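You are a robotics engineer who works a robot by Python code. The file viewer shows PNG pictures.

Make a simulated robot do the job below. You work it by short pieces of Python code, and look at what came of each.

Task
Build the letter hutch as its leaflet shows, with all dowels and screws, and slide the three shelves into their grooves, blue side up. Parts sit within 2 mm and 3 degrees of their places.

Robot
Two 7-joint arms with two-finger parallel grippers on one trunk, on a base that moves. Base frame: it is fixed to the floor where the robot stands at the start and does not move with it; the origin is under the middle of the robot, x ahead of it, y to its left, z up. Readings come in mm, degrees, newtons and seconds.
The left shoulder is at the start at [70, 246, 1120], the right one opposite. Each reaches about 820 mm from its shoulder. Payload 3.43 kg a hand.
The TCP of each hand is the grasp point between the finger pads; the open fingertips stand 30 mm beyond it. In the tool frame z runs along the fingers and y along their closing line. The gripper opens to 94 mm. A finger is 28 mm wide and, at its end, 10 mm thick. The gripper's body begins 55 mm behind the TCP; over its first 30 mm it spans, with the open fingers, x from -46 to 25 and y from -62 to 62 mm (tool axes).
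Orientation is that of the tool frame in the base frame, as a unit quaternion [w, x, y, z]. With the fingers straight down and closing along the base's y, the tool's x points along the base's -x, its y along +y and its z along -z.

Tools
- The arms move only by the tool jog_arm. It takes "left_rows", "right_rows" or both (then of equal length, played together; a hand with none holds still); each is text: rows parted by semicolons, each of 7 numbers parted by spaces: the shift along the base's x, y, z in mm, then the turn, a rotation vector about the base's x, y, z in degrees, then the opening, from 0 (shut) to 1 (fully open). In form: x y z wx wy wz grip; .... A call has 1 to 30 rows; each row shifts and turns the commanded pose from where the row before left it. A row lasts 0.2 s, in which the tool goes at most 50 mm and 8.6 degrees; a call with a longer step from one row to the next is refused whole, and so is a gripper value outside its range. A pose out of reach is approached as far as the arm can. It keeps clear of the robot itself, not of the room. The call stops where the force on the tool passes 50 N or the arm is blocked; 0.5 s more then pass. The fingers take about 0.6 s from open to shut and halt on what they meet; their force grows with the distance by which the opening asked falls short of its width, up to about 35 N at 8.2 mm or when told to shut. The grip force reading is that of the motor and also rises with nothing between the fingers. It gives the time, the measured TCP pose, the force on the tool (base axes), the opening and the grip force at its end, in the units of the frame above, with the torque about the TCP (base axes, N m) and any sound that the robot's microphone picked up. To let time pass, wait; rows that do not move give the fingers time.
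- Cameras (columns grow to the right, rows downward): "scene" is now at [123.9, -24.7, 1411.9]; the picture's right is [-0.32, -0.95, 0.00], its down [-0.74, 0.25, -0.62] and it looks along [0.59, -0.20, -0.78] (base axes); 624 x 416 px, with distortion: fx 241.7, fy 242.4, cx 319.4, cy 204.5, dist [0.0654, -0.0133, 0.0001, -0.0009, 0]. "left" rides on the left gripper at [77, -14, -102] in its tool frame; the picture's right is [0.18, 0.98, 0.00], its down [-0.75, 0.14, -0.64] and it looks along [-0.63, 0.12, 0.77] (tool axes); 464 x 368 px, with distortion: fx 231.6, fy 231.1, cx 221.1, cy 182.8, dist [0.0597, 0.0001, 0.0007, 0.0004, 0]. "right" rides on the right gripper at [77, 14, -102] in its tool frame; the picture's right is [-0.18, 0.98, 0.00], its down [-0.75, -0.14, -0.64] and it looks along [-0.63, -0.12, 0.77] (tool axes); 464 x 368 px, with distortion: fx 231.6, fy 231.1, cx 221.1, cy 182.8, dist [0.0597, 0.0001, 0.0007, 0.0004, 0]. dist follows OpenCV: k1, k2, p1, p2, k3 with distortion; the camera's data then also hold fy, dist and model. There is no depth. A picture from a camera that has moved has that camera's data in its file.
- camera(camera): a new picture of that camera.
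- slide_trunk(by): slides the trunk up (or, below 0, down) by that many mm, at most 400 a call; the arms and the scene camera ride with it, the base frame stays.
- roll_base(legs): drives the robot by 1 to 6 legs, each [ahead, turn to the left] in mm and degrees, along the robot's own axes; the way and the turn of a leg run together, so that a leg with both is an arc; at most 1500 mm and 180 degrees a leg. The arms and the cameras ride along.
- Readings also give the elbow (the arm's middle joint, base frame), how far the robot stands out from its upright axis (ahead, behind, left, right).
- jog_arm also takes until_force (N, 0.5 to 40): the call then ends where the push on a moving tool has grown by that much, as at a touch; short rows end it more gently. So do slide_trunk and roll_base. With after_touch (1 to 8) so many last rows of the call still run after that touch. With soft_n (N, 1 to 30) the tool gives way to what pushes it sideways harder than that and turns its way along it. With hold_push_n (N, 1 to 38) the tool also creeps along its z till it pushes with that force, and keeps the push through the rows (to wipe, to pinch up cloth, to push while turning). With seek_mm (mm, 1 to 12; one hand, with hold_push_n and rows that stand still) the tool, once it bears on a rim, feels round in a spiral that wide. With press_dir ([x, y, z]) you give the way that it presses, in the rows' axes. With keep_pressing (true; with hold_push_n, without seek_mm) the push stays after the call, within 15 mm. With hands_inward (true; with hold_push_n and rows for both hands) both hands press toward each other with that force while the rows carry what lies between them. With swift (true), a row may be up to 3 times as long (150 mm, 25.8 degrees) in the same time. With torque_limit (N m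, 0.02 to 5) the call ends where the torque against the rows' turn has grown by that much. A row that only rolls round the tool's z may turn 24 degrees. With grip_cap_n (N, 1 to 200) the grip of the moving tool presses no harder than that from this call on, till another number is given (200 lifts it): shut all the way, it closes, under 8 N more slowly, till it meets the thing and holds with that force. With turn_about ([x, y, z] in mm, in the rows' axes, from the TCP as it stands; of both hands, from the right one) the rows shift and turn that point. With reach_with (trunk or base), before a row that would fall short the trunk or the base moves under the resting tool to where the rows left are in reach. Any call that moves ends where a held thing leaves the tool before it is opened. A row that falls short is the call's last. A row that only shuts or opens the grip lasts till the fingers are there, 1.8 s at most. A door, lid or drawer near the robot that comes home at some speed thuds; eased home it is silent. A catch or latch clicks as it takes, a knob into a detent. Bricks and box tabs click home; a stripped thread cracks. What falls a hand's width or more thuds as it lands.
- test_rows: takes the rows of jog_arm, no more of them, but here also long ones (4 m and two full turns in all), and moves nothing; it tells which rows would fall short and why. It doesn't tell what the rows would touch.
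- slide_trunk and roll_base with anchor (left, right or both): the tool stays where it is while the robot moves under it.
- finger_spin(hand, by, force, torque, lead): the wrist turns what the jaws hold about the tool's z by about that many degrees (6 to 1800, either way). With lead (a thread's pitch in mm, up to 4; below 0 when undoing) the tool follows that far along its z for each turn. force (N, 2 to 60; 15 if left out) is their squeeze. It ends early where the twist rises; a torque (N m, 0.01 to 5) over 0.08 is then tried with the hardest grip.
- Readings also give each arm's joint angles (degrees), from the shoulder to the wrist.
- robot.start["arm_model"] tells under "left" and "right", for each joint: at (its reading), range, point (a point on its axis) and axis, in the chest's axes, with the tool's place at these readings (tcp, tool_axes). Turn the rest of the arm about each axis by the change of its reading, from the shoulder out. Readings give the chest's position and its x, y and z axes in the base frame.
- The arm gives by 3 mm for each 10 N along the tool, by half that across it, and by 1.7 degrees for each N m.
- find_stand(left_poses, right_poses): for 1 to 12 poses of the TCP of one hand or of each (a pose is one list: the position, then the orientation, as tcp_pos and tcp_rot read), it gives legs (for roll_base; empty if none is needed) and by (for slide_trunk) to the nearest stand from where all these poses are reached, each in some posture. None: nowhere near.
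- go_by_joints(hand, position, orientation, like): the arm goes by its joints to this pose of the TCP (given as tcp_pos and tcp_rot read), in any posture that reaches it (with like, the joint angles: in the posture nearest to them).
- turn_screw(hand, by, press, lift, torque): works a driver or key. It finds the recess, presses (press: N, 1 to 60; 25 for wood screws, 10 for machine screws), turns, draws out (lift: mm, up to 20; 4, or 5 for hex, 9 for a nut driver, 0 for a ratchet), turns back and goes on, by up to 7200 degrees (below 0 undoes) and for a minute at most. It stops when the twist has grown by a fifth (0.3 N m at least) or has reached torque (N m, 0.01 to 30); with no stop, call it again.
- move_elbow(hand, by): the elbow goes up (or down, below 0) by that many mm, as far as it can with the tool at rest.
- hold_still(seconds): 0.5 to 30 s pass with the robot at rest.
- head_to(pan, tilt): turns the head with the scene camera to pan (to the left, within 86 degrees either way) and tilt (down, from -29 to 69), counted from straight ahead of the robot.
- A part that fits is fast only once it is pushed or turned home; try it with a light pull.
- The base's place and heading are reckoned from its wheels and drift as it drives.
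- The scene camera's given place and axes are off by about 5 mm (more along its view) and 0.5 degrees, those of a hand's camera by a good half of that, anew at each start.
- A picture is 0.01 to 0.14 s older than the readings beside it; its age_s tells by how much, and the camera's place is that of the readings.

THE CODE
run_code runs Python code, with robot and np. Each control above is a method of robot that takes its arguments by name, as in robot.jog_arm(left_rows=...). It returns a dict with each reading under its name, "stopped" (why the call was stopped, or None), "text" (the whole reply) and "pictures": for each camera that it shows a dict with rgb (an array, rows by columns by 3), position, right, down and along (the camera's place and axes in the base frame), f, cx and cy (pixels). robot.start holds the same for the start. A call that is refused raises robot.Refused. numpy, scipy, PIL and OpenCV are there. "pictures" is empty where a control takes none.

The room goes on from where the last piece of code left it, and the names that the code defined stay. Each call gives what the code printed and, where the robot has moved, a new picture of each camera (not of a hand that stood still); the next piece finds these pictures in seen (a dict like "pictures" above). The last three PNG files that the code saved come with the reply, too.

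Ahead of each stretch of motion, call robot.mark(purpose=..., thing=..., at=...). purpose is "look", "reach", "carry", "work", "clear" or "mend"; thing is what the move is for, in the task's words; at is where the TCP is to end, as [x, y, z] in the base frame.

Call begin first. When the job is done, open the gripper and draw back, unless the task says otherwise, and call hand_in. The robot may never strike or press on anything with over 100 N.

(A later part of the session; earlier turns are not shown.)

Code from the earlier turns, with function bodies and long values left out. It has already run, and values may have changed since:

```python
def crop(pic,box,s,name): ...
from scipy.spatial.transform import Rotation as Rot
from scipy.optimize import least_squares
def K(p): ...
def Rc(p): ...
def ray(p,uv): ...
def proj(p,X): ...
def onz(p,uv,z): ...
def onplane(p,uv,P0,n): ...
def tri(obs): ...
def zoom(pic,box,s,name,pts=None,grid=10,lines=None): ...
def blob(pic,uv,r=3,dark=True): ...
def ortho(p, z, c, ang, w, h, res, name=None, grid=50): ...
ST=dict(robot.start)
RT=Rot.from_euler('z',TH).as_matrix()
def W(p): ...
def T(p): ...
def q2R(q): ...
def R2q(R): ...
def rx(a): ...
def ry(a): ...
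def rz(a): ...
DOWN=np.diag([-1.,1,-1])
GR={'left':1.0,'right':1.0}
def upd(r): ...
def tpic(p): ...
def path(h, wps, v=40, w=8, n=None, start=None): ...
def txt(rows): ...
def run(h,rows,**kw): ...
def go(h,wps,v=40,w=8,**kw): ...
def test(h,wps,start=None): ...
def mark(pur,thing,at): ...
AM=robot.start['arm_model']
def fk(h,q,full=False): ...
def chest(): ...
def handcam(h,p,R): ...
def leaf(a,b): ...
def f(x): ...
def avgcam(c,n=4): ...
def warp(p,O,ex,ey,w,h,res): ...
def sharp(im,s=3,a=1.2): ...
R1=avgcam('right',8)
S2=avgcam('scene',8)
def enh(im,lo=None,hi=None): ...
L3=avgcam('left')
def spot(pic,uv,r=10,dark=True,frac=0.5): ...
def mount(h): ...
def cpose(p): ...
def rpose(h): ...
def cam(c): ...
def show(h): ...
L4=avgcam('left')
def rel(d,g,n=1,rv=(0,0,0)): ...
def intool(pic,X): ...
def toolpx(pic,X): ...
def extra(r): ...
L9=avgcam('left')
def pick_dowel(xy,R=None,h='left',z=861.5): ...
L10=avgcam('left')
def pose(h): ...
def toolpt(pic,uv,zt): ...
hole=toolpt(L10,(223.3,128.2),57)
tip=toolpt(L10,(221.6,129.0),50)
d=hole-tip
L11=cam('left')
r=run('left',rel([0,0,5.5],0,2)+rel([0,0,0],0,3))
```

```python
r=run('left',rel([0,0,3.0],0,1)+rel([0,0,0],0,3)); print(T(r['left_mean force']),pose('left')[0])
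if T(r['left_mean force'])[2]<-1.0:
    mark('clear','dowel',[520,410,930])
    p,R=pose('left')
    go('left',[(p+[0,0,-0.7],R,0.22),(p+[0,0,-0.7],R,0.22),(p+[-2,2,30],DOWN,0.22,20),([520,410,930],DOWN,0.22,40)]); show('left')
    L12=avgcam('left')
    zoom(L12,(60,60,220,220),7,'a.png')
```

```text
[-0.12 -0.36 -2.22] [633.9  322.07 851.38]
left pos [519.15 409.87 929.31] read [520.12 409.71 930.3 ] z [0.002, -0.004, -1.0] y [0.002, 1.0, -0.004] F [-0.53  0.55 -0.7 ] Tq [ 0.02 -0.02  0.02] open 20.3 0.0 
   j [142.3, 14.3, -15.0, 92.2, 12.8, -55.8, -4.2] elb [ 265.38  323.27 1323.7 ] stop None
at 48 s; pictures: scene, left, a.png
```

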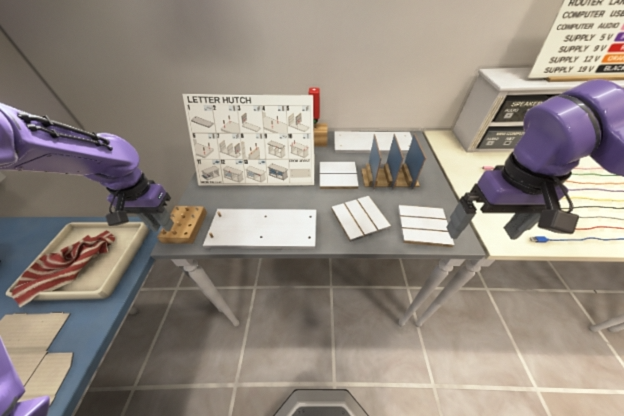

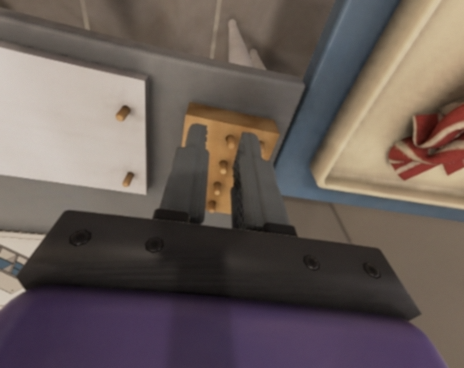

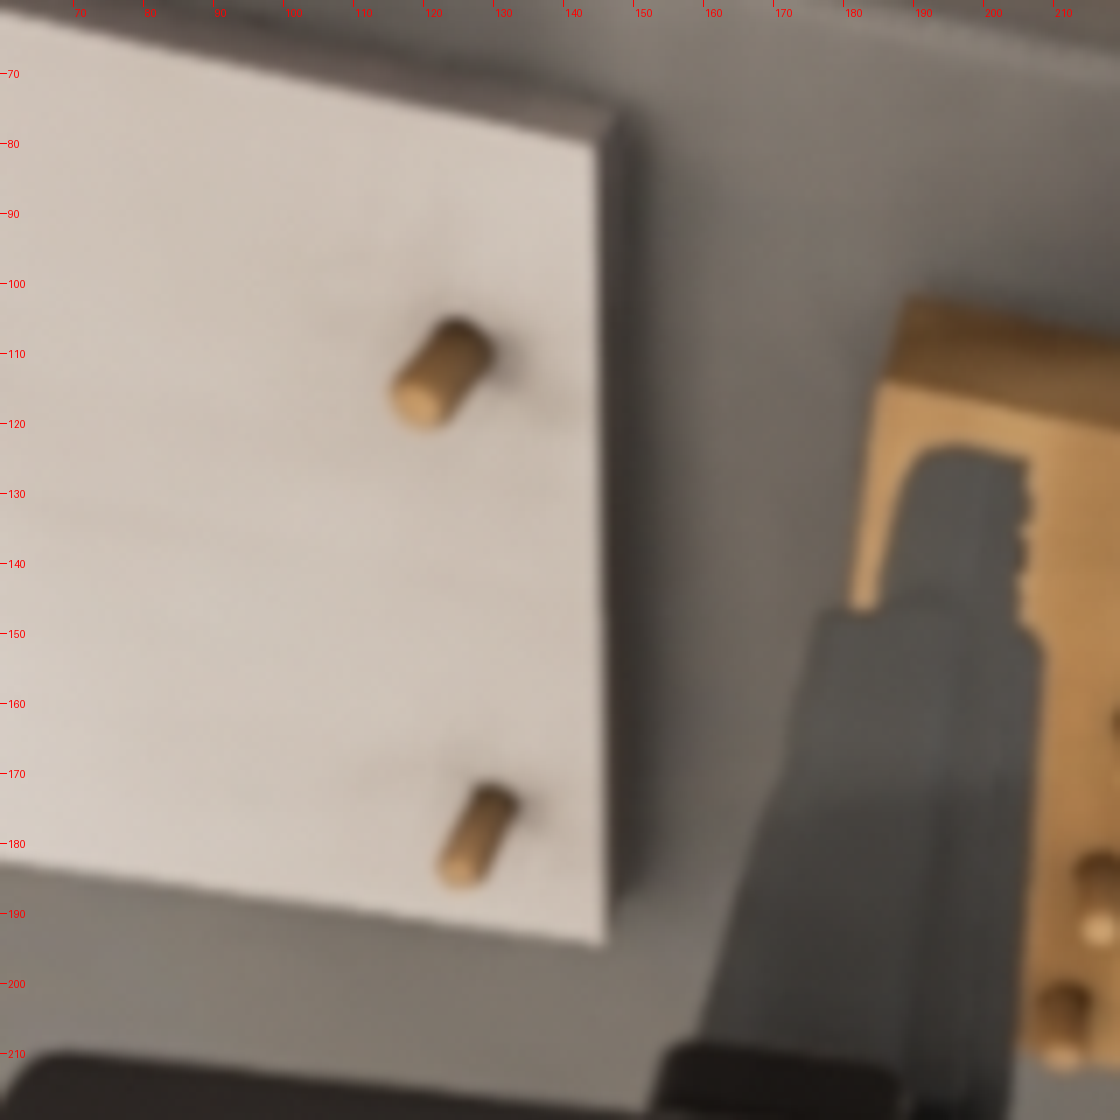

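```python
def height_over(pic,uv,B):
    d=ray(pic,uv); o=pic['position']; t=((B-o)[:2]@d[:2])/(d[:2]@d[:2]); return (o+t*d)
for b,t in [((125.5,109.5),(119.2,117.3)),((130.2,174.3),(125.2,183.8))]:
    B=onz(L12,b,815); print(B,height_over(L12,t,B))
print(onz(L12,[(144.6,80.2),(146.2,194.6)],815))
def ik(h,P,R,q0,base=(0,0,0,1120),wq=0.02):
    # base: u,v,heading,chest z in the table frame
    C=rz(base[2]); c=np.array([base[0],base[1],base[3]])
    Pc=C.T@(np.array(P,float)-c); Oc=C.T@R
    lo,hi=np.array(AM[h]['range']).T
    q0=np.clip(q0,lo+2.01,hi-2.01)
    def f(q):
        p,O=fk(h,q); return np.r_[p-Pc,Rot.from_matrix(O@Oc.T).as_rotvec(degrees=True)*3,(q-q0)*wq]
    s=least_squares(f,q0,bounds=(lo+2,hi-2),max_nfev=60)
    el=c+C@fk(h,s.x,True)[2][3]
    return s.x,np.linalg.norm(s.fun[:6]),el
def iks(h,P,R,base=(0,0,0,1120),n=25,seed=0):
    rng=np.random.default_rng(seed); lo,hi=np.array(AM[h]['range']).T; out=[]
    for _ in range(n):
        q,e,el=ik(h,P,R,rng.uniform(lo,hi)*0.8,base,0.002)
        if e<1 and all(np.abs(q-o[0]).max()>25 for o in out): out.append((q,el))
    return out
def tool(z,x):
    z=np.array(z,float); z/=np.linalg.norm(z); x=np.array(x,float); x-=z*(x@z); x/=np.linalg.norm(x)
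    return np.array([x,np.cross(z,x),z]).T
HR=tool([1,0,0],[0,-1,0]); HL=tool([1,0,0],[0,1,0])
import time; t0=time.time()
for nm,P,R in [('drag',[640,-330,835],DOWN),('pickR',[465,-320,807],HR),('pickL',[465,-130,807],HL)]:
    print(nm)
    for q,el in iks('right',P,R,n=14): print('  ',q.round(0),el.round(0))
print(time.time()-t0)
```

```text
[546.45 322.56 815.  ] [546.38 322.47 832.45]
[626.15 321.44 815.  ] [626.06 321.23 832.36]
[[516.05 341.14 815.  ]
 [655.98 338.97 815.  ]]
drag
   [107.  22.  24.  54. -15. -70.  25.] [ 339. -342. 1174.]
   [  95.  -17.  -59.   54. -136.   83.  125.] [ 355. -187. 1129.]
   [ 97.  32.  53.  54. -41. -81.  37.] [ 327. -381. 1136.]
   [ 91. -19. -69.  54. 102. -88.  -7.] [ 353. -179. 1112.]
   [110.   9.  -1.  54.  16. -65.  10.] [ 349. -291. 1188.]
   [105.  26.  33.  54. 115.  73. 169.] [ 335. -358. 1163.]
pickR
   [  52.   74.   69.  116.  -88.   83. -158.] [ 147. -517. 1047.]
   [  13.   74.  112.  116.  -89.   72. -158.] [ 105. -517. 1019.]
   [  99.   37.    6.  116.  -79.  123. -153.] [ 304. -419. 1126.]
   [  85.   64.   31.  116.  -85.   97. -157.] [ 207. -500. 1082.]
   [ 70.  71.  49. 116. 145. -89.  74.] [ 172. -513. 1062.]
   [147. 145.  -5. 116.  91. -26.  40.] [ -34. -410.  903.]
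pickL
   [ 50.  43.  72. 114. -84. 105.  -9.] [ 240. -424.  965.]
   [  79.   27.   40.  114. -161. -130.  -89.] [ 328. -360. 1046.]
   [ 12.  42. 113. 114. -90.  78. -11.] [ 129. -420.  894.]
   [ 100.  -21.    9.  114. -107. -134.  -40.] [ 340. -138. 1136.]
   [  41.   45.   82.  114.  155.  -99. -129.] [ 215. -429.  947.]
13.45358395576477
at 48 s; pictures: none, as the robot has not moved
```

```python
print(onz(L12,(185.3,114),830),onz(L9,(215.7,52),830),onz(L4,(203.5,105.2),830),onz(L3,(243,51.7),830))
S3=avgcam('scene')
for q in (S2,S3):
    print(q['position'],onz(q,[spot(q,a,4) for a in [(260,235.2),(265,214.8),(308,236.2),(309.6,215.5)]],815).round(1).tolist())
print(L12['tcp'],rpose('left'))
```

```text
[533.03 379.66 830.  ] [533.2  379.53 830.  ] [536.46 379.26 830.  ] [536.4  378.26 830.  ]
[ 130.85   -0.44 1416.2 ] [[548.4, 173.7, 815.0], [627.3, 170.9, 815.0], [543.7, 30.4, 815.0], [623.0, 27.7, 815.0]]
[ 131.88   -0.9  1416.5 ] [[545.6, 171.8, 815.0], [624.4, 170.3, 815.0], [542.8, 28.0, 815.0], [622.3, 26.7, 815.0]]
(array([518.19, 410.03, 928.33]), array([[-1.,  0.,  0.],
       [ 0.,  1., -0.],
       [-0., -0., -1.]])) (array([520.12, 409.71, 930.3 ]), array([[-1.,  0.,  0.],
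       [ 0.,  1., -0.],
       [-0., -0., -1.]]))
at 48 s; pictures: none, as the robot has not moved
```

```python
def curbase():
    c,C=chest(); return (c[0],c[1],np.degrees(np.arctan2(C[1,0],C[0,0])),c[2])
def jpath(h,q1,n=10):
    q0=np.array(ST[h+'_joint angles']); c,C=chest()
    for s in np.linspace(0,1,n+1):
        P,O,pts,_=fk(h,q0+(q1-q0)*s,True); print((c+C@P).round(0),(C@O[:,2]).round(2),(c+C@pts[3]).round(0))
q,e,el=ik('right',[445,-325,925],DOWN,np.array([145,35,20,105,0,-50,15.]),curbase()); print(q,e,el)
jpath('right',q)
```

```text
[155.14  19.47  -3.51 115.97 -13.5  -46.29  20.27] 0.006376526641023883 [ 210.99 -345.75 1354.93]
[ 400. -297. 1069.] [-0.  0. -1.] [ 125. -490. 1271.]
[ 460. -325. 1061.] [ 0.27 -0.16 -0.95] [ 132. -479. 1285.]
[ 514. -341. 1067.] [ 0.5  -0.25 -0.83] [ 140. -467. 1297.]
[ 557. -339. 1078.] [ 0.7  -0.24 -0.67] [ 149. -454. 1309.]
[ 587. -321. 1085.] [ 0.82 -0.14 -0.55] [ 157. -441. 1319.]
[ 600. -292. 1080.] [ 0.87  0.03 -0.5 ] [ 166. -427. 1328.]
[ 595. -263. 1058.] [ 0.82  0.2  -0.53] [ 175. -412. 1336.]
[ 572. -245. 1022.] [ 0.69  0.32 -0.65] [ 185. -396. 1342.]
[ 536. -247.  981.] [ 0.49  0.34 -0.8 ] [ 194. -380. 1348.]
[ 490. -274.  944.] [ 0.24  0.23 -0.94] [ 202. -363. 1352.]
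[ 445. -325.  925.] [-0.  0. -1.] [ 211. -346. 1355.]
at 48 s; pictures: none, as the robot has not moved
```

```python
def gbj(h,P,R,like):
    r=upd(robot.go_by_joints(hand=h,position=[float(x) for x in W(P)],orientation=[float(x) for x in R2q(RT@R)],like=[float(x) for x in like]))
    if r['stopped']: print('STOP',r['stopped'])
    return r
mark('reach','left side panel',[445,-325,925])
r=gbj('right',[445,-325,925],DOWN,q); show('right')
R2=avgcam('right',6)
zoom(enh(R2['rgb'],30,220),(140,100,320,220),8,'a.png')
```

```text
right pos [ 445.59 -324.72  925.23] read [ 445.61 -324.56  925.  ] z [-0.003, 0.003, -1.0] y [-0.004, 1.0, 0.003] F [0.41 0.05 0.9 ] Tq [-0.02 -0.02  0.  ] open 94.2 0.1 
   j [155.1, 19.4, -3.6, 115.6, -12.8, -46.6, 19.6] elb [ 209.98 -346.67 1354.  ] stop None
at 52 s; pictures: scene, right, a.png
```

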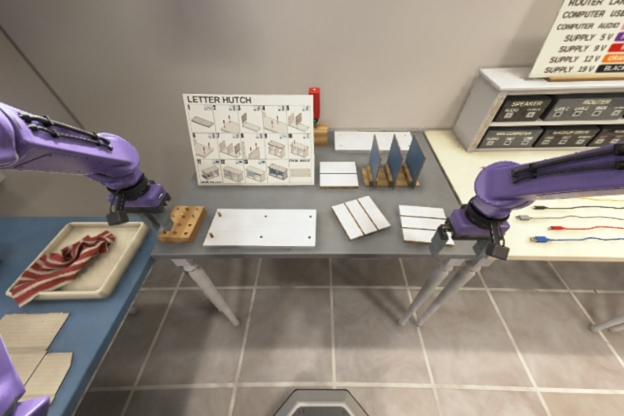

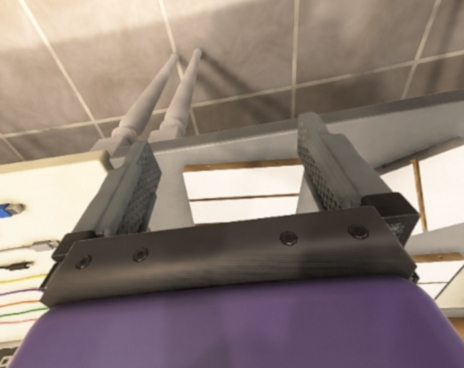

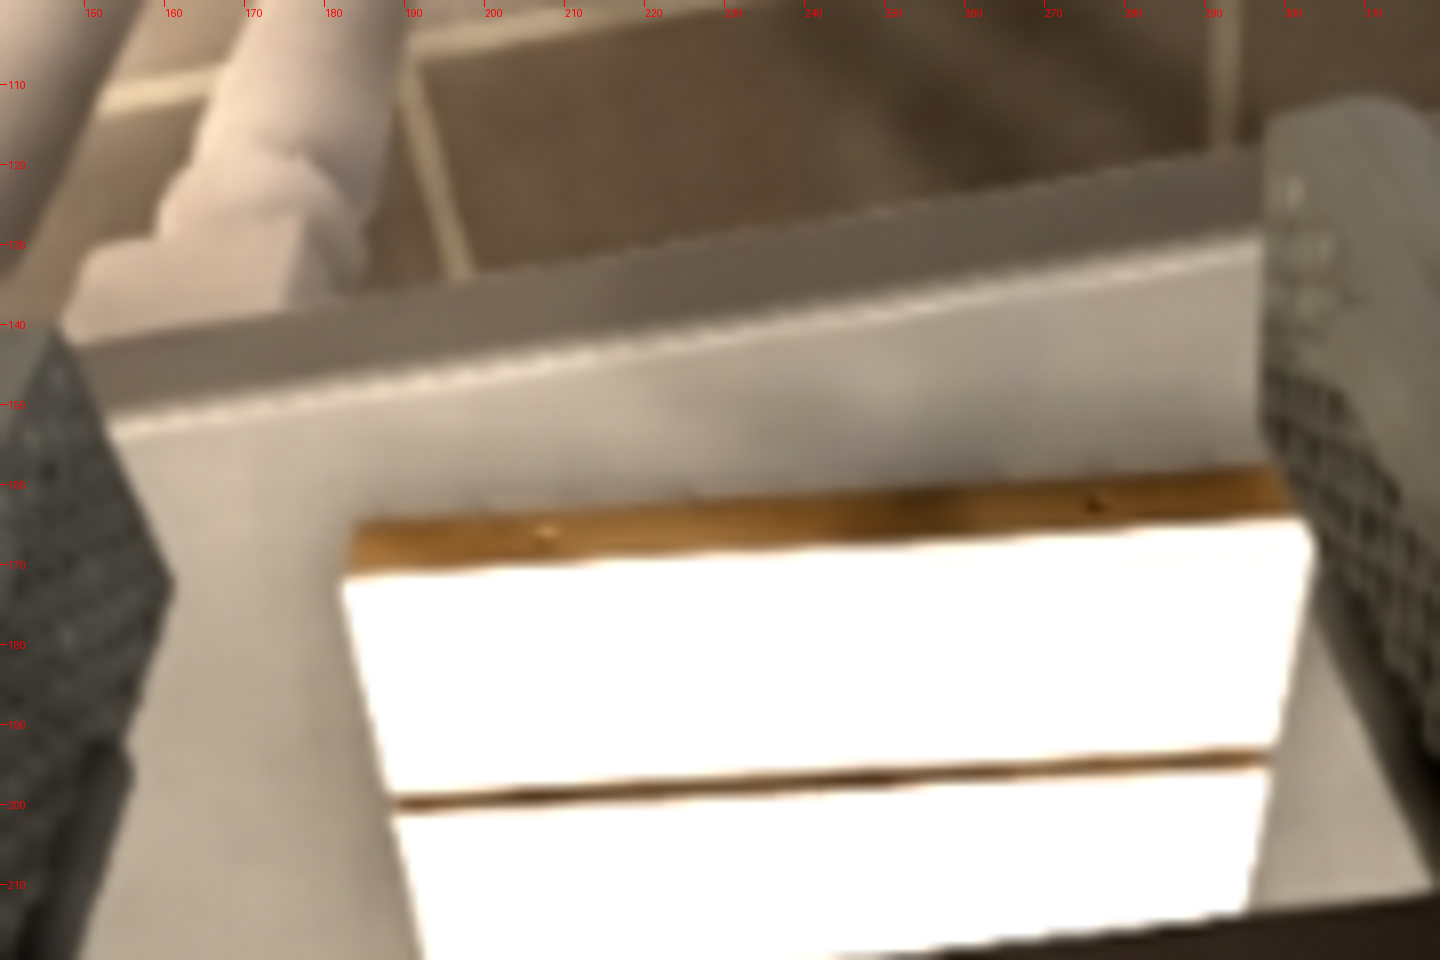

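```python
print(tri([(R1,(185.3,144.8)),(R2,(182.3,171.5))]))
print(onz(R1,[(185.3,144.8),(264.3,139.5),(261.5,197.3),(196.5,201)],815))
print(onz(R2,[(182.3,171.5),(302,164.4),(188.5,200.2),(298,194.2)],815), onz(R2,[(183.7,164.5),(298,157.3)],799))
print('pilot',onz(R2,[(207.6,166),(276.3,162.3)],807))
print('edge',onz(R2,[(154,153),(297,129.5)],799))
E=onz(R2,(154,153),799); print(onplane(R2,(150,142.3),E,[1,0,0]))
print('grooves',onz(R1,[(190,166.3),(263,161.5),(193.3,185.2),(262,181.3)],815))
Rp=rz(-6.5)@DOWN
print(test('right',[([620,-330,850],Rp,.75),([540,-325,845],DOWN,.75),([520,-325,880],DOWN,.75),([440,-325,880],ry(-30)@DOWN,.75),([410,-325,807],HR,.6),([464,-325,807],HR,.6)]))
```

```text
(array([ 502.64, -375.92,  837.5 ]), [array([0.19, 0.01]), array([-0.3 , -0.02])])
[[ 514.89 -382.63  815.  ]
 [ 530.39 -245.66  815.  ]
 [ 667.57 -260.99  815.  ]
 [ 652.58 -398.53  815.  ]]
[[ 518.57 -383.26  815.  ]
 [ 533.43 -249.11  815.  ]
 [ 564.17 -388.59  815.  ]
 [ 578.82 -252.19  815.  ]] [[ 519.96 -384.01  799.  ]
 [ 534.54 -249.4   799.  ]]
pilot [[ 521.79 -354.64  807.  ]
 [ 531.17 -275.68  807.  ]]
edge [[ 498.15 -412.98  799.  ]
 [ 497.99 -251.59  799.  ]]
[ 498.15 -424.56  771.03]
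grooves [[ 561.39 -387.26  815.  ]
 [ 576.18 -251.14  815.  ]
 [ 608.1  -393.54  815.  ]
 [ 623.76 -256.58  815.  ]]
every row is in reach
at 52 s; pictures: scene
```

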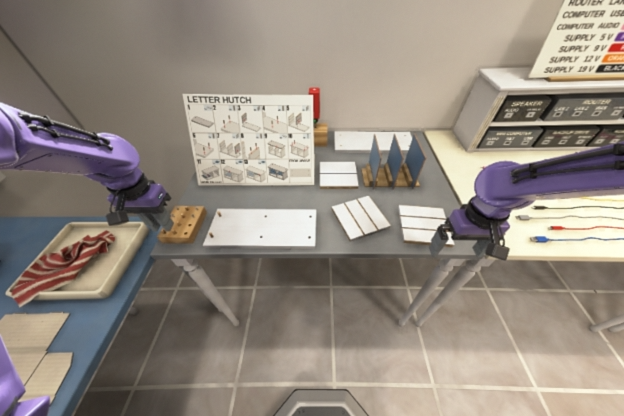

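```python
mark('reach','left side panel',[615.3,-325.3,846])
go('right',[([595,-325.3,872],Rp,.75,40),([615.3,-325.3,849],Rp,.75,16)]); show('right')
mark('work','left side panel',[534.5,-325.3,845])
p,R=pose('right')
rows=rel([0,0,0],.75,4)+rel([534.5-615.3,0,0],.75,7,rv=(0,0,6.4))
r=run('right',rows,hold_push_n=7); show('right'); print(extra(r))
R3=avgcam('right'); S4=avgcam('scene')
ortho(S4,815,[560,-300,0],0,400,300,0.4,'a.png',20)
```

```text
right pos [ 615.51 -325.37  847.55] read [ 615.57 -324.77  848.4 ] z [-0.003, 0.0, -1.0] y [0.114, 0.993, -0.0] F [-0.72  0.47 -0.2 ] Tq [-0.    0.01 -0.01] open 70.9 0.0 
   j [116.7, 14.8, 7.5, 65.2, -0.3, -61.6, 23.4] elb [ 332.98 -315.21 1220.6 ] stop None
right pos [ 535.9  -325.15  844.71] read [ 536.26 -325.76  845.  ] z [0.009, 0.0, -1.0] y [0.008, 1.0, 0.0] F [2.81 0.76 8.2 ] Tq [0.08 0.02 0.04] open 70.8 0.1 
   j [130.0, 17.2, 2.5, 91.3, -8.7, -45.3, 16.4] elb [ 297.61 -332.75 1272.8 ] stop None
[]
at 57 s; pictures: scene, right, a.png
```

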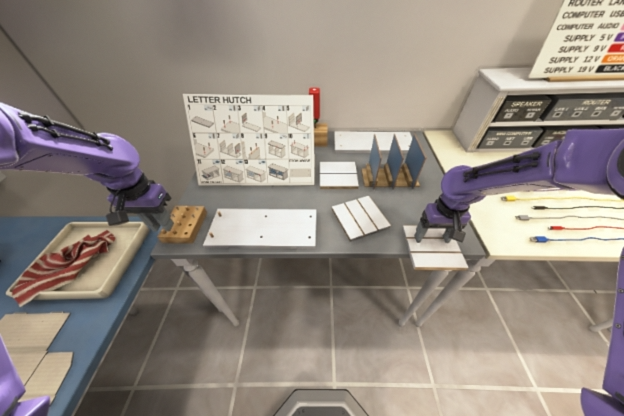

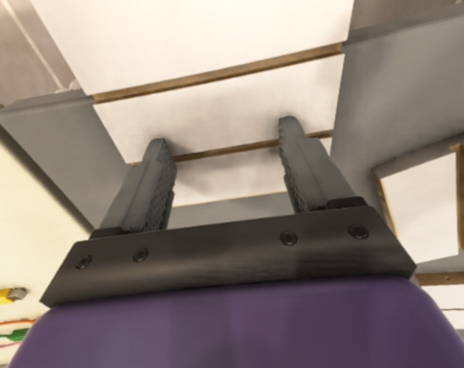

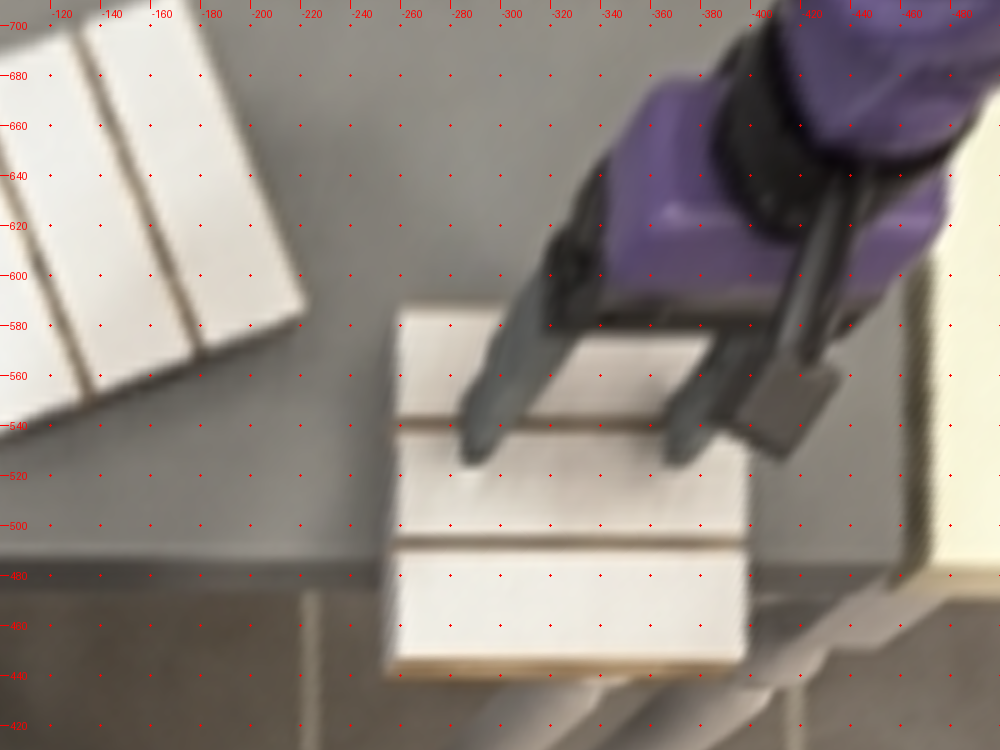

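```python
ortho(R3,815,[525,-325,0],0,200,150,0.15,'a.png',10)
print(R3['tcp'])
```

```text
(array([ 535.54, -324.54,  844.41]), array([[-1.  ,  0.01,  0.01],
       [ 0.01,  1.  ,  0.  ],
       [-0.01,  0.  , -1.  ]]))
at 57 s; pictures: a.png
```

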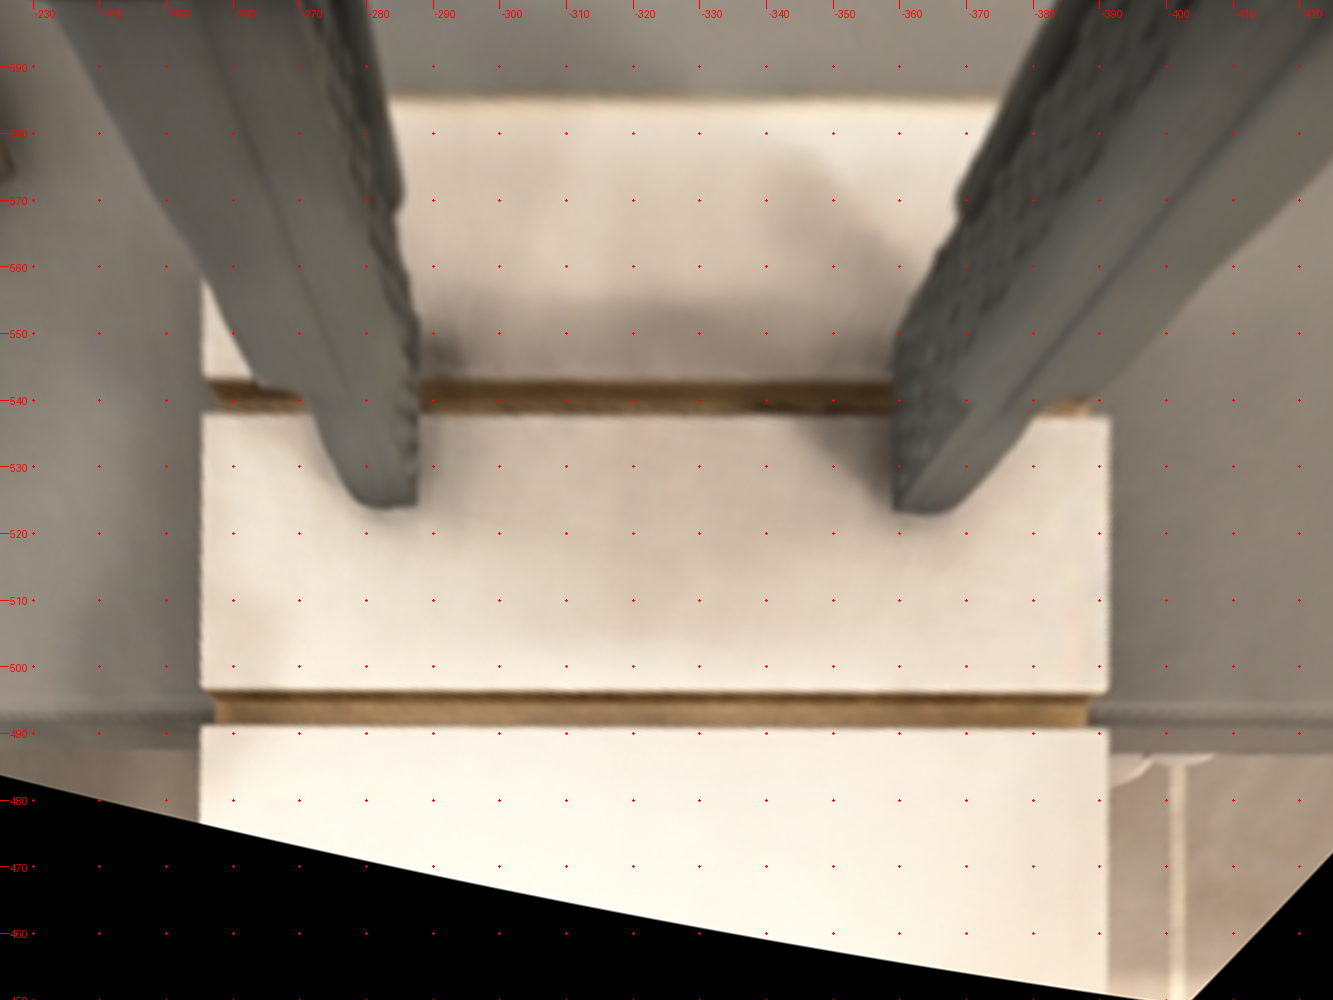

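```python
def boxpts(x,y,z,d=8):
    g=[np.linspace(a,b,max(2,int(np.ceil((b-a)/d))+1)) for a,b in (x,y,z)]
    P=np.stack(np.meshgrid(*g,indexing='ij'),-1).reshape(-1,3)
    m=np.zeros(len(P),bool)
    for i,(a,b) in enumerate((x,y,z)): m|=np.isclose(P[:,i],a)|np.isclose(P[:,i],b)
    return P[m]
def handpts(h,g):
    w=g*47; s=-14 if h=='left' else 14
    P=[boxpts((-14,14),(w,w+10),(14,30),5),boxpts((-14,14),(-w-10,-w),(14,30),5),boxpts((-14,14),(w,w+18),(-55,14)),boxpts((-14,14),(-w-18,-w),(-55,14)),
       boxpts((-46,25),(-62,62),(-85,-55)),boxpts((-48,45),(-62,62),(-130,-85)),boxpts((-50,50),(-50,50),(-240,-130),15),boxpts((55,100),(s-22,s+22),(-130,-85))]
    return np.vstack(P)
def bx(c,half,yaw=0,R=None): return (np.array(c,float),np.array(half,float),rz(yaw) if R is None else R)
def sd(P,b):
    q=np.abs((P-b[0])@b[2])-b[1]
    return np.linalg.norm(np.maximum(q,0),axis=1)+np.minimum(q.max(1),0)
OBS={'table':bx([820,0,784],[322,475,15]),'leaf':bx(leaf(210,150),[4,210,150],R=ry(30)),'block':bx([597,424,822],[62,46,23]),
     'bottom':bx([584,178,807],[70,162,8],-1),'rack':bx([835,-265,880],[75,100,80]),'p2':bx([626,-130,807],[70,70,8],21.5),'p1':bx([516,-324,807],[70,69,8]),'p3':bx([834,-70,807],[70,70,8]),
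     'cream':bx([820,-900,784],[330,420,15]),'blue':bx([200,900,784],[430,420,15])}
def clear(h,wps,held=None,skip=(),start=None,v=10,w=3):
    p,R=start if start is not None else pose(h); best={}
    g0=GR[h]
    for i,row in enumerate(path(h,[x[:3] for x in wps],v,w,start=(p,R))):
        p=p+T(row[:3]); R=Rot.from_rotvec(T(row[3:6]),degrees=True).as_matrix()@R
        sets=[('hand',handpts(h,row[6]))]+([('held',held)] if held is not None else [])
        for nm,Q in sets:
            P=p+Q@R.T
            for k,b in OBS.items():
                if k in skip: continue
                d=sd(P,b).min()
                if d<best.get((nm,k),(40,))[0]: best[(nm,k)]=(round(d,1),p.round(0).tolist())
    for k,vv in best.items(): print('   clear',k,vv)
def slerp(A,B,s): return Rot.from_rotvec(Rot.from_matrix(B@A.T).as_rotvec()*s).as_matrix()@A
def testf(h,wps,start=None,v=60,w=12):
    rows=path(h,[x[:3] for x in wps],v,w,start=start)
    while len(rows)>30: v*=1.3;w*=1.3; rows=path(h,[x[:3] for x in wps],v,w,start=start)
    return robot.test_rows(**{h+'_rows':txt(rows)})['text']
wp=[([530,-324.5,865],DOWN,.6),([470,-324.5,890],slerp(DOWN,HR,.3),.5),([410,-324.5,870],slerp(DOWN,HR,.65),.5),([398,-324.5,815],slerp(DOWN,HR,.95),.5),([415,-324.5,807],HR,.5),([462,-324.5,807],HR,.5)]
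clear('right',wp); print(testf('right',wp))
```

```text
clear ('hand', 'table') (np.float64(6.0), [462.0, -324.0, 807.0])
   clear ('hand', 'p1') (np.float64(6.4), [534.0, -325.0, 851.0])
right hand would fall short: row 8 (row 8: joint 4 at its end (1 is at the shoulder); short by 13.0 mm and 8.0 degrees; another posture of the arm reaches the last pose; with reach_with the robot looks for a place from which the rows are in reach)
at 57 s; pictures: scene
```

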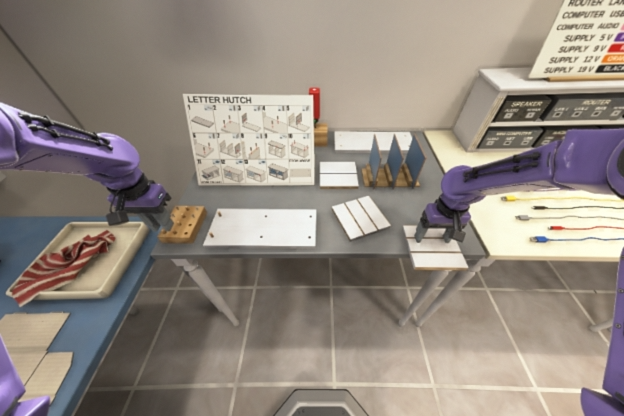

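```python
def sim(h,wps,q0=None,start=None,base=None,v=40,w=10,every=1):
    p,R=start if start is not None else pose(h); q=np.array(ST[h+'_joint angles'] if q0 is None else q0,float); base=base or curbase()
    for i,row in enumerate(path(h,[x[:3] for x in wps],v,w,start=(p,R))):
        p=p+T(row[:3]); R=Rot.from_rotvec(T(row[3:6]),degrees=True).as_matrix()@R
        q,e,el=ik(h,p,R,q,base)
        if i%every==0 or e>1: print(i,p.round(0),q.round(0),round(e,1),el.round(0))
    return q,(p,R)
wp=[([528,-324.5,862],DOWN,.6),([455,-324.5,872],slerp(DOWN,HR,.15),.5),([405,-324.5,850],slerp(DOWN,HR,.4),.5),([390,-324.5,815],slerp(DOWN,HR,.7),.5),([405,-324.5,807],HR,.5),([462,-324.5,807],HR,.5)]
clear('right',wp); print(testf('right',wp)); sim('right',wp);
```

```text
clear ('hand', 'table') (np.float64(6.0), [462.0, -324.0, 807.0])
   clear ('hand', 'p1') (np.float64(8.3), [532.0, -325.0, 853.0])
every row is in reach
0 [ 528. -324.  862.] [133.  17.   2.  94.  -8. -47.  17.] 0.0 [ 289. -332. 1288.]
1 [ 492. -324.  867.] [141.  12.  -3. 108. -17. -32.  15.] 0.0 [ 268. -308. 1321.]
2 [ 455. -324.  872.] [147.   3.  -7. 121. -23. -17.  12.] 0.0 [ 251. -265. 1345.]
3 [ 438. -324.  865.] [146. -10. -10. 129. -26.   1.   9.] 0.0 [ 252. -201. 1340.]
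4 [ 422. -324.  857.] [143. -21. -11. 136. -15.  18.  -8.] 0.0 [ 254. -148. 1321.]
5 [ 405. -324.  850.] [140. -21.  -8. 142.  -1.  36. -34.] 0.0 [ 264. -147. 1310.]
6 [ 401. -324.  841.] [134. -21.  -7. 142.   2.  51. -46.] 4.2 [ 284. -146. 1288.]
7 [ 397. -324.  832.] [126. -21.  -7. 142.  -0.  69. -56.] 4.3 [ 305. -146. 1257.]
8 [ 394. -324.  824.] [118. -21.  -8. 142.  -5.  86. -66.] 0.0 [ 321. -147. 1224.]
9 [ 390. -324.  815.] [110. -21. -10. 139. -10. 103. -75.] 0.0 [ 335. -148. 1183.]
10 [ 394. -324.  813.] [103. -21. -13. 136. -16. 116. -85.] 0.0 [ 341. -149. 1153.]
11 [ 397. -324.  811.] [ 97. -21. -16. 132. -24. 129. -96.] 0.0 [ 343. -151. 1123.]
12 [ 401. -324.  809.] [  91.  -21.  -20.  127.  -33.  143. -108.] 0.0 [ 343. -153. 1095.]
13 [ 405. -324.  807.] [  85.  -21.  -24.  123.  -45.  158. -124.] 0.0 [ 340. -155. 1068.]
14 [ 433. -324.  807.] [  89.  -16.  -22.  120.  -45.  149. -122.] 0.0 [ 349. -177. 1090.]
15 [ 462. -324.  807.] [  93.  -12.  -20.  116.  -44.  141. -120.] 0.0 [ 355. -197. 1106.]
at 57 s; pictures: scene
```

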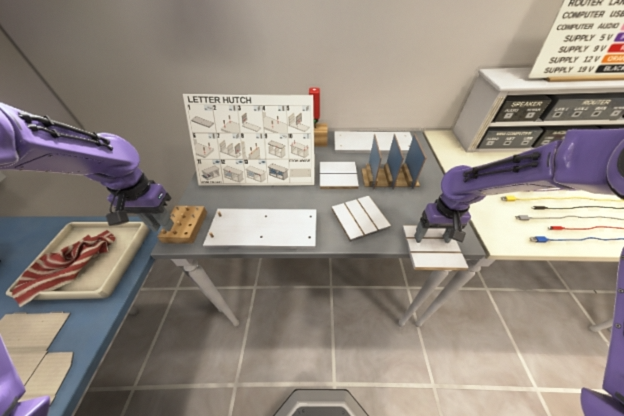

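```python
mark('reach','left side panel',[462,-324.5,807])
r=go('right',wp[:-1]); show('right'); print(extra(r))
R4=avgcam('right')
pts=[[447,-255,815],[447,-255,799],[447,-393,815],[447,-393,799],[447,-284,807],[447,-364,807]]
zoom(R4,(120,0,340,220),5,'a.png',pts=proj(R4,pts),grid=20)
```

```text
right pos [ 402.26 -324.95  803.67] read [ 402.17 -324.42  803.4 ] z [1.0, -0.007, 0.002] y [0.002, -0.007, -1.0] F [ 0.61 -0.19 -0.4 ] Tq [-0.02  0.    0.  ] open 47.1 0.1 
   j [95.3, 28.5, -2.3, 122.2, -148.6, -151.1, 138.3] elb [ 326.15 -383.92 1111.4 ] stop None
[]
at 62 s; pictures: scene, right, a.png
```

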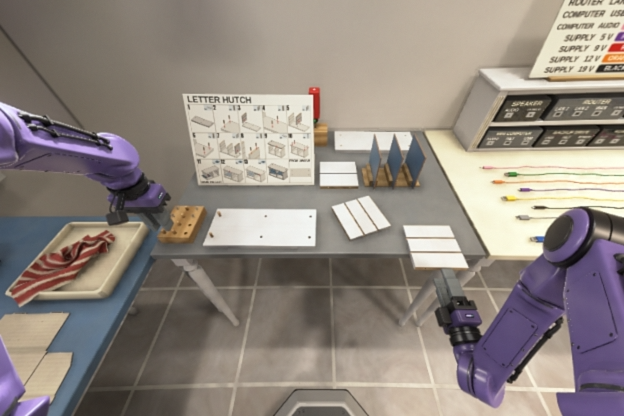

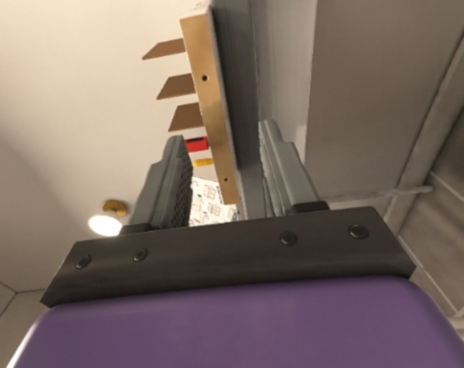

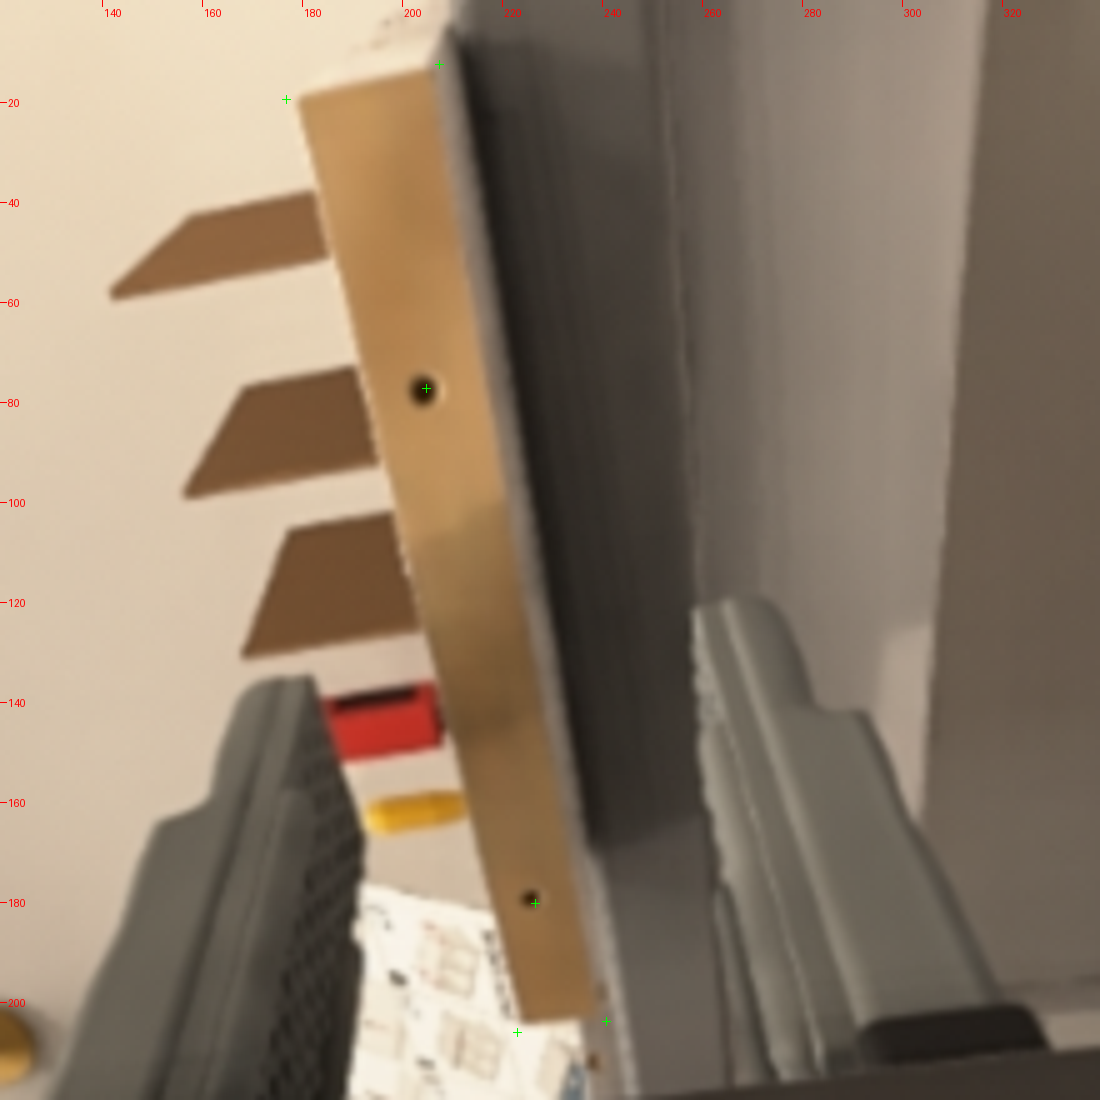

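```python
for u in (445,447,449):
    A=onplane(R4,[spot(R4,(204,77.6),6),spot(R4,(225.7,179.4),4),(179.3,19),(206.3,13.2),(224,204.2),(238,203)],[u,0,0],[1,0,0]); print(u,A[:,1:].round(1).tolist())
print(R4['tcp'])
print(toolpt(R4,(182,134.8),30),toolpt(R4,(258.3,121.3),30))
```

```text
445 [[-364.3, 807.2], [-286.7, 807.4], [-393.0, 813.3], [-392.9, 799.4], [-259.1, 813.5], [-258.4, 801.2]]
447 [[-363.8, 807.5], [-285.1, 807.7], [-392.9, 813.7], [-392.8, 799.6], [-257.1, 813.8], [-256.4, 801.3]]
449 [[-363.3, 807.7], [-283.5, 807.9], [-392.8, 814.0], [-392.7, 799.7], [-255.1, 814.1], [-254.5, 801.5]]
(array([ 402.34, -325.47,  803.94]), array([[-0.01,  0.  ,  1.  ],
       [-1.  , -0.01, -0.01],
       [ 0.01, -1.  ,  0.  ]]))
[ 11.67 -22.98  30.  ] [11.88 25.1  30.  ]
at 62 s; pictures: none, as the robot has not moved
```

```python
go('right',[([425,-323.6,808],HR,.4,25),([462,-323.6,808],HR,.3,20)]); show('right')
p,R=pose('right'); d=np.array([463,-323.6,808])-p; print(d)
run('right',rel(d,.25)+rel([0,0,0],0)); show('right')
R5=avgcam('right')
zoom(R5,(120,0,340,220),5,'a.png',grid=20)
```

```text
right pos [ 463.3  -324.04  807.45] read [ 462.45 -323.78  807.9 ] z [1.0, 0.004, 0.003] y [0.003, 0.005, -1.0] F [-0.71 -0.38 -0.1 ] Tq [ 0.03 -0.02  0.04] open 28.8 0.1 
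   j [99.0, 17.1, -4.8, 116.0, -147.1, -137.2, 138.6] elb [ 343.28 -336.75 1135.9 ] stop None
[-0.3   0.44  0.55]
right pos [ 463.21 -322.91  808.21] read [ 462.74 -323.13  808.4 ] z [1.0, 0.004, 0.007] y [0.007, 0.005, -1.0] F [-0.03 -0.76  0.5 ] Tq [-0.01 -0.04  0.02] open 19.0 34.9 
   j [99.0, 17.1, -4.7, 116.0, -147.0, -137.2, 138.5] elb [ 343.28 -336.75 1135.9 ] stop None
at 64 s; pictures: scene, right, a.png
```

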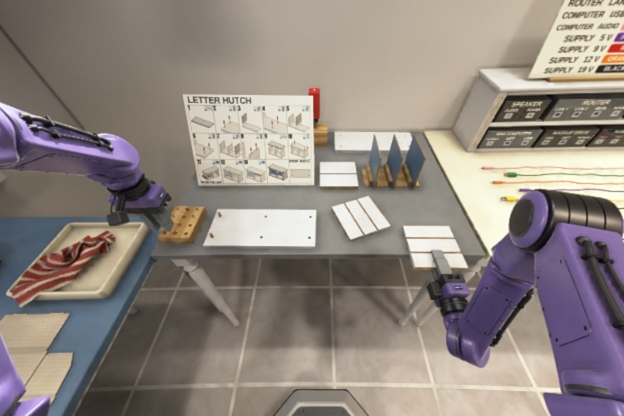

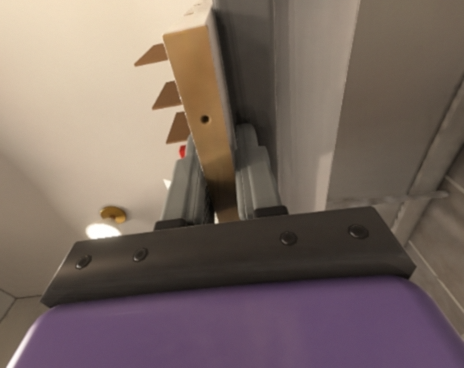

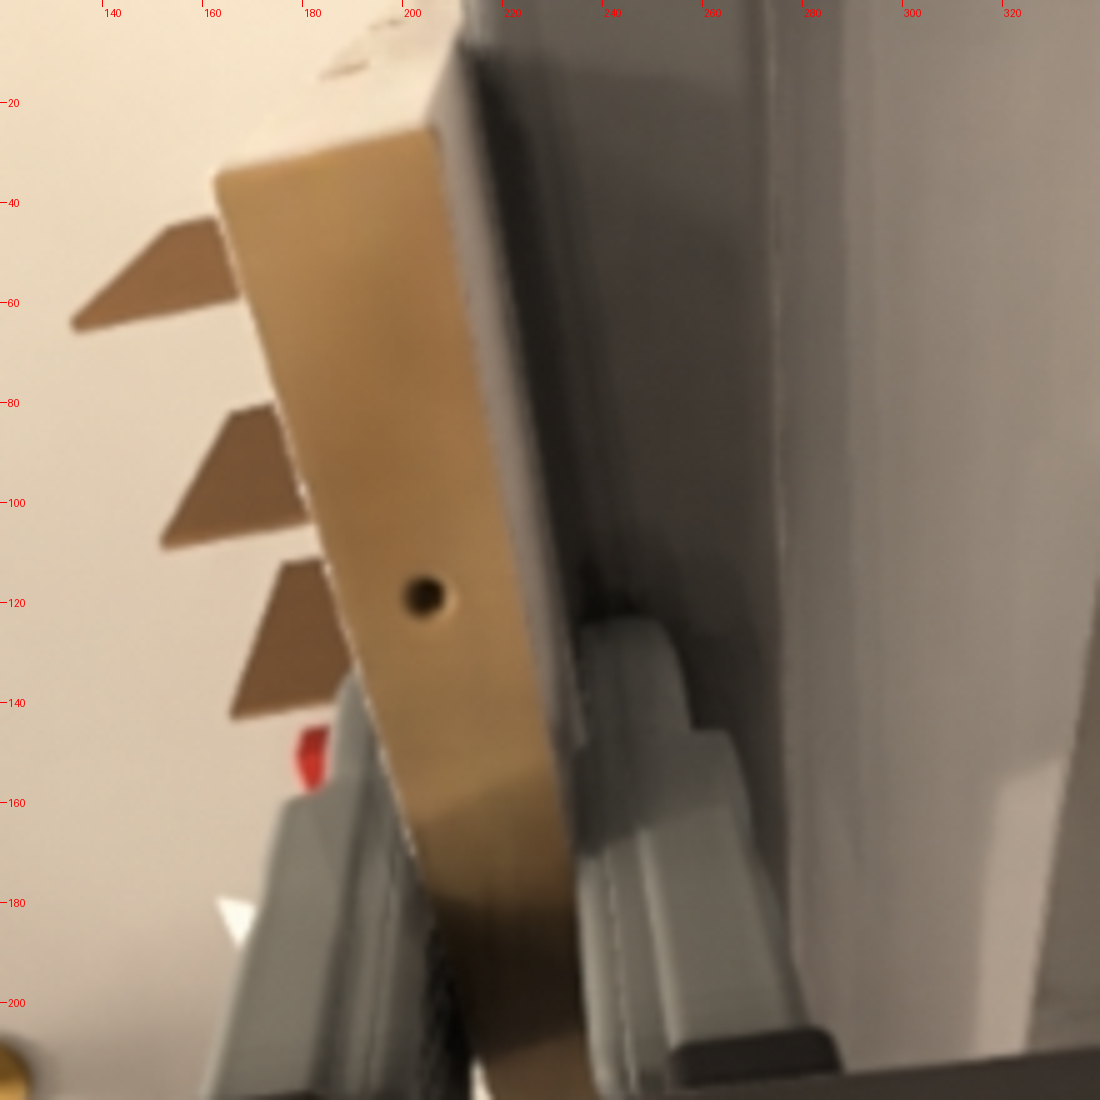

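```python
hp=spot(R5,(204.3,118.7),8)
for zt in (-17,-15,-13): print(zt,toolpt(R5,[hp,(162,34.5),(206.5,25)],zt).round(1).tolist())
def P7(p,R): return [float(x) for x in np.r_[W(p),R2q(RT@R)]]
rp=[P7([586,322,975],DOWN),P7([586,322,935],DOWN),P7([815,-72,845],DOWN),P7([400,-280,808],HL),P7([463,-280,808],HL)]
lp=[P7([645,423,862],DOWN),P7([622,34,853],DOWN),P7([622,178,1010],DOWN)]
print(robot.find_stand(left_poses=lp,right_poses=rp)['text'])
print(robot.find_stand(right_poses=rp[:2])['text'])
```

```text
-17 [[40.0, 0.9, -17.0], [68.6, -5.6, -17.0], [68.5, 8.3, -17.0]]
-15 [[39.1, 0.6, -15.0], [68.5, -6.1, -15.0], [68.3, 8.2, -15.0]]
-13 [[38.3, 0.2, -13.0], [68.3, -6.5, -13.0], [68.1, 8.1, -13.0]]
legs: [[0.0, 26.6], [335.4, 0.0], [0.0, -26.6]]
by: 0.0
legs: [[0.0, 56.3], [270.4, 0.0], [0.0, -56.3]]
by: 0.0
at 64 s; pictures: scene
```

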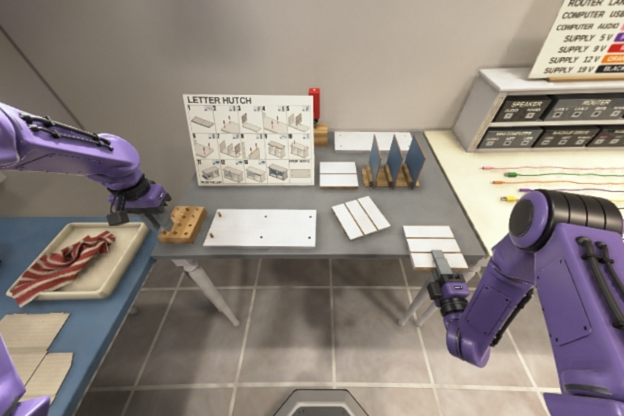

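```python
def arc(b,s,t):
    a=np.radians(b[2]); tt=np.radians(t); ch=s if abs(t)<1e-6 else 2*s/tt*np.sin(tt/2)
    return (b[0]+ch*np.cos(a+tt/2),b[1]+ch*np.sin(a+tt/2),b[2]+t,b[3])
def xf(B,P,R):
    A=curbase(); M=rz(A[2]-B[2])
    return np.array([A[0],A[1],A[3]])+M@(np.array(P,float)-[B[0],B[1],B[3]]),M@R
def reach_at(B,h,P,R):
    P2,R2=xf(B,P,R); t=robot.find_stand(**{h+'_poses':[P7(P2,R2)]})['text']; return t.replace('\n',' ')
for s,t in ((150,22),(190,20),(160,30)):
    B=arc(curbase(),s,t); print('stand',np.round(B,0))
    for h,P,R,q0 in [('right',[586,322,975],DOWN,[110,0,0,50,0,-60,0]),('right',[586,322,935],DOWN,[110,0,0,50,0,-60,0]),('right',[830,-72,845],DOWN,[110,0,0,50,0,-60,0]),('right',[400,-300,808],HL,[20,45,90,120,-90,80,0]),('right',[463,-300,808],HL,[20,45,90,120,-90,80,0]),('left',[645,423,862],DOWN,[110,0,0,50,0,-60,0]),('left',[622,34,853],DOWN,[110,0,0,50,0,-60,0]),('left',[622,178,1010],DOWN,[110,0,0,50,0,-60,0])]:
        q,e,el=ik(h,P,R,np.array(q0,float),B); print('  ',h,P,q.round(0),round(e,1),el.round(0),reach_at(B,h,P,R))
```

```text
stand [ 147.   29.   22. 1121.]
   right [586, 322, 975] [127. -21.  40.  59.   1. -82.  94.] 0.0 [ 468.   22. 1260.] legs: [[0.0, 45.0], [106.1, 0.0], [0.0, -45.0]] by: 0.0
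   right [586, 322, 935] [122. -21.  40.  60.  -5. -77.  94.] 0.0 [ 477.   26. 1241.] legs: [[0.0, 45.0], [106.1, 0.0], [0.0, -45.0]] by: 0.0
   right [830, -72, 845] [119.   9.  -6.  71.  15. -56.  26.] 0.0 [ 566. -122. 1236.] legs: [[75.0, 0.0]] by: 0.0
   right [400, -300, 808] [ -51.   81.  119.  123. -162.  161.  -18.] 0.1 [ 364. -453. 1064.] legs: [] by: 0.0
   right [463, -300, 808] [  -1.   88.   77.  126. -142.  151.   -6.] 0.0 [ 404. -444. 1082.] legs: [] by: 0.0
   left [645, 423, 862] [120.  -2.   9.  70.   7. -59.   6.] 0.0 [ 372.  369. 1240.] legs: [[75.0, 0.0]] by: 0.0
   left [622, 34, 853] [103. -21.  59.  62. -38. -78.  73.] 0.1 [ 407.  261. 1167.] legs: [[0.0, -45.0], [106.1, 0.0], [0.0, 45.0]] by: 0.0
   left [622, 178, 1010] [146. -18.  29.  80.  17. -73.  34.] 0.0 [ 321.  251. 1330.] legs: [[75.0, 0.0]] by: 0.0
stand [ 187.   33.   20. 1121.]
   right [586, 322, 975] [129. -21.  47.  65.  -4. -80.  99.] 0.0 [ 499.   15. 1270.] legs: [[0.0, 15.0]] by: 0.0
   right [586, 322, 935] [124. -21.  47.  66. -11. -75. 100.] 0.0 [ 511.   19. 1250.] legs: [[0.0, 15.0]] by: 0.0
   right [830, -72, 845] [125.   6.  -6.  82.  15. -50.  24.] 0.0 [ 585. -118. 1260.] legs: [[75.0, 0.0]] by: 0.0
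   right [400, -300, 808] [ -64.   76.  130.  121. -162.  154.  -12.] 3.4 [ 359. -459. 1064.] legs: [] by: 0.0
   right [463, -300, 808] [ -14.   85.   86.  125. -153.  158.  -14.] 0.1 [ 419. -449. 1071.] legs: [] by: 0.0
   left [645, 423, 862] [128.   1.   7.  86.   4. -50.   3.] 0.0 [ 400.  375. 1277.] legs: [] by: 0.0
   left [622, 34, 853] [117. -21.  51.  77. -29. -64.  72.] 0.0 [ 440.  253. 1222.] legs: [[75.0, 0.0]] by: 0.0
   left [622, 178, 1010] [153. -14.  31.  93.  15. -67.  34.] 0.0 [ 336.  257. 1358.] legs: [] by: 0.0
stand [ 154.   41.   30. 1121.]
   right [586, 322, 975] [141. -21.  24.  77.  19. -69.  81.] 0.0 [ 443.   56. 1311.] legs: [[0.0, -90.0], [-75.0, 0.0], [0.0, 90.0]] by: 0.0
   right [586, 322, 935] [136. -21.  25.  78.  14. -64.  81.] 0.0 [ 456.   63. 1295.] legs: [[75.0, 0.0]] by: 0.0
   right [830, -72, 845] [127.  17. -14.  84.  15. -49.  19.] 0.0 [ 587.  -99. 1265.] legs: [] by: 0.0
   right [400, -300, 808] [  82.  136.   -8.  118. -150.  117.   26.] 0.0 [ 249. -415. 1121.] legs: [] by: 0.0
   right [463, -300, 808] [  81.  125.   -2.  122. -138.  117.   23.] 0.0 [ 309. -427. 1117.] legs: [] by: 0.0
   left [645, 423, 862] [115. -11.  13.  59.   9. -66.   9.] 0.0 [ 356.  371. 1214.] legs: [[75.0, 0.0]] by: 0.0
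   left [622, 34, 853] [  77.  -21.   90.   61.  -73. -101.   83.] 18.4 [ 377.  301. 1061.] legs: [[0.0, -45.0], [106.1, 0.0], [0.0, 45.0]] by: 0.0
   left [622, 178, 1010] [138. -21.  41.  69.   8. -79.  42.] 0.0 [ 319.  279. 1303.] legs: [[0.0, -90.0], [75.0, 0.0], [0.0, 90.0]] by: 0.0
at 64 s; pictures: scene
```

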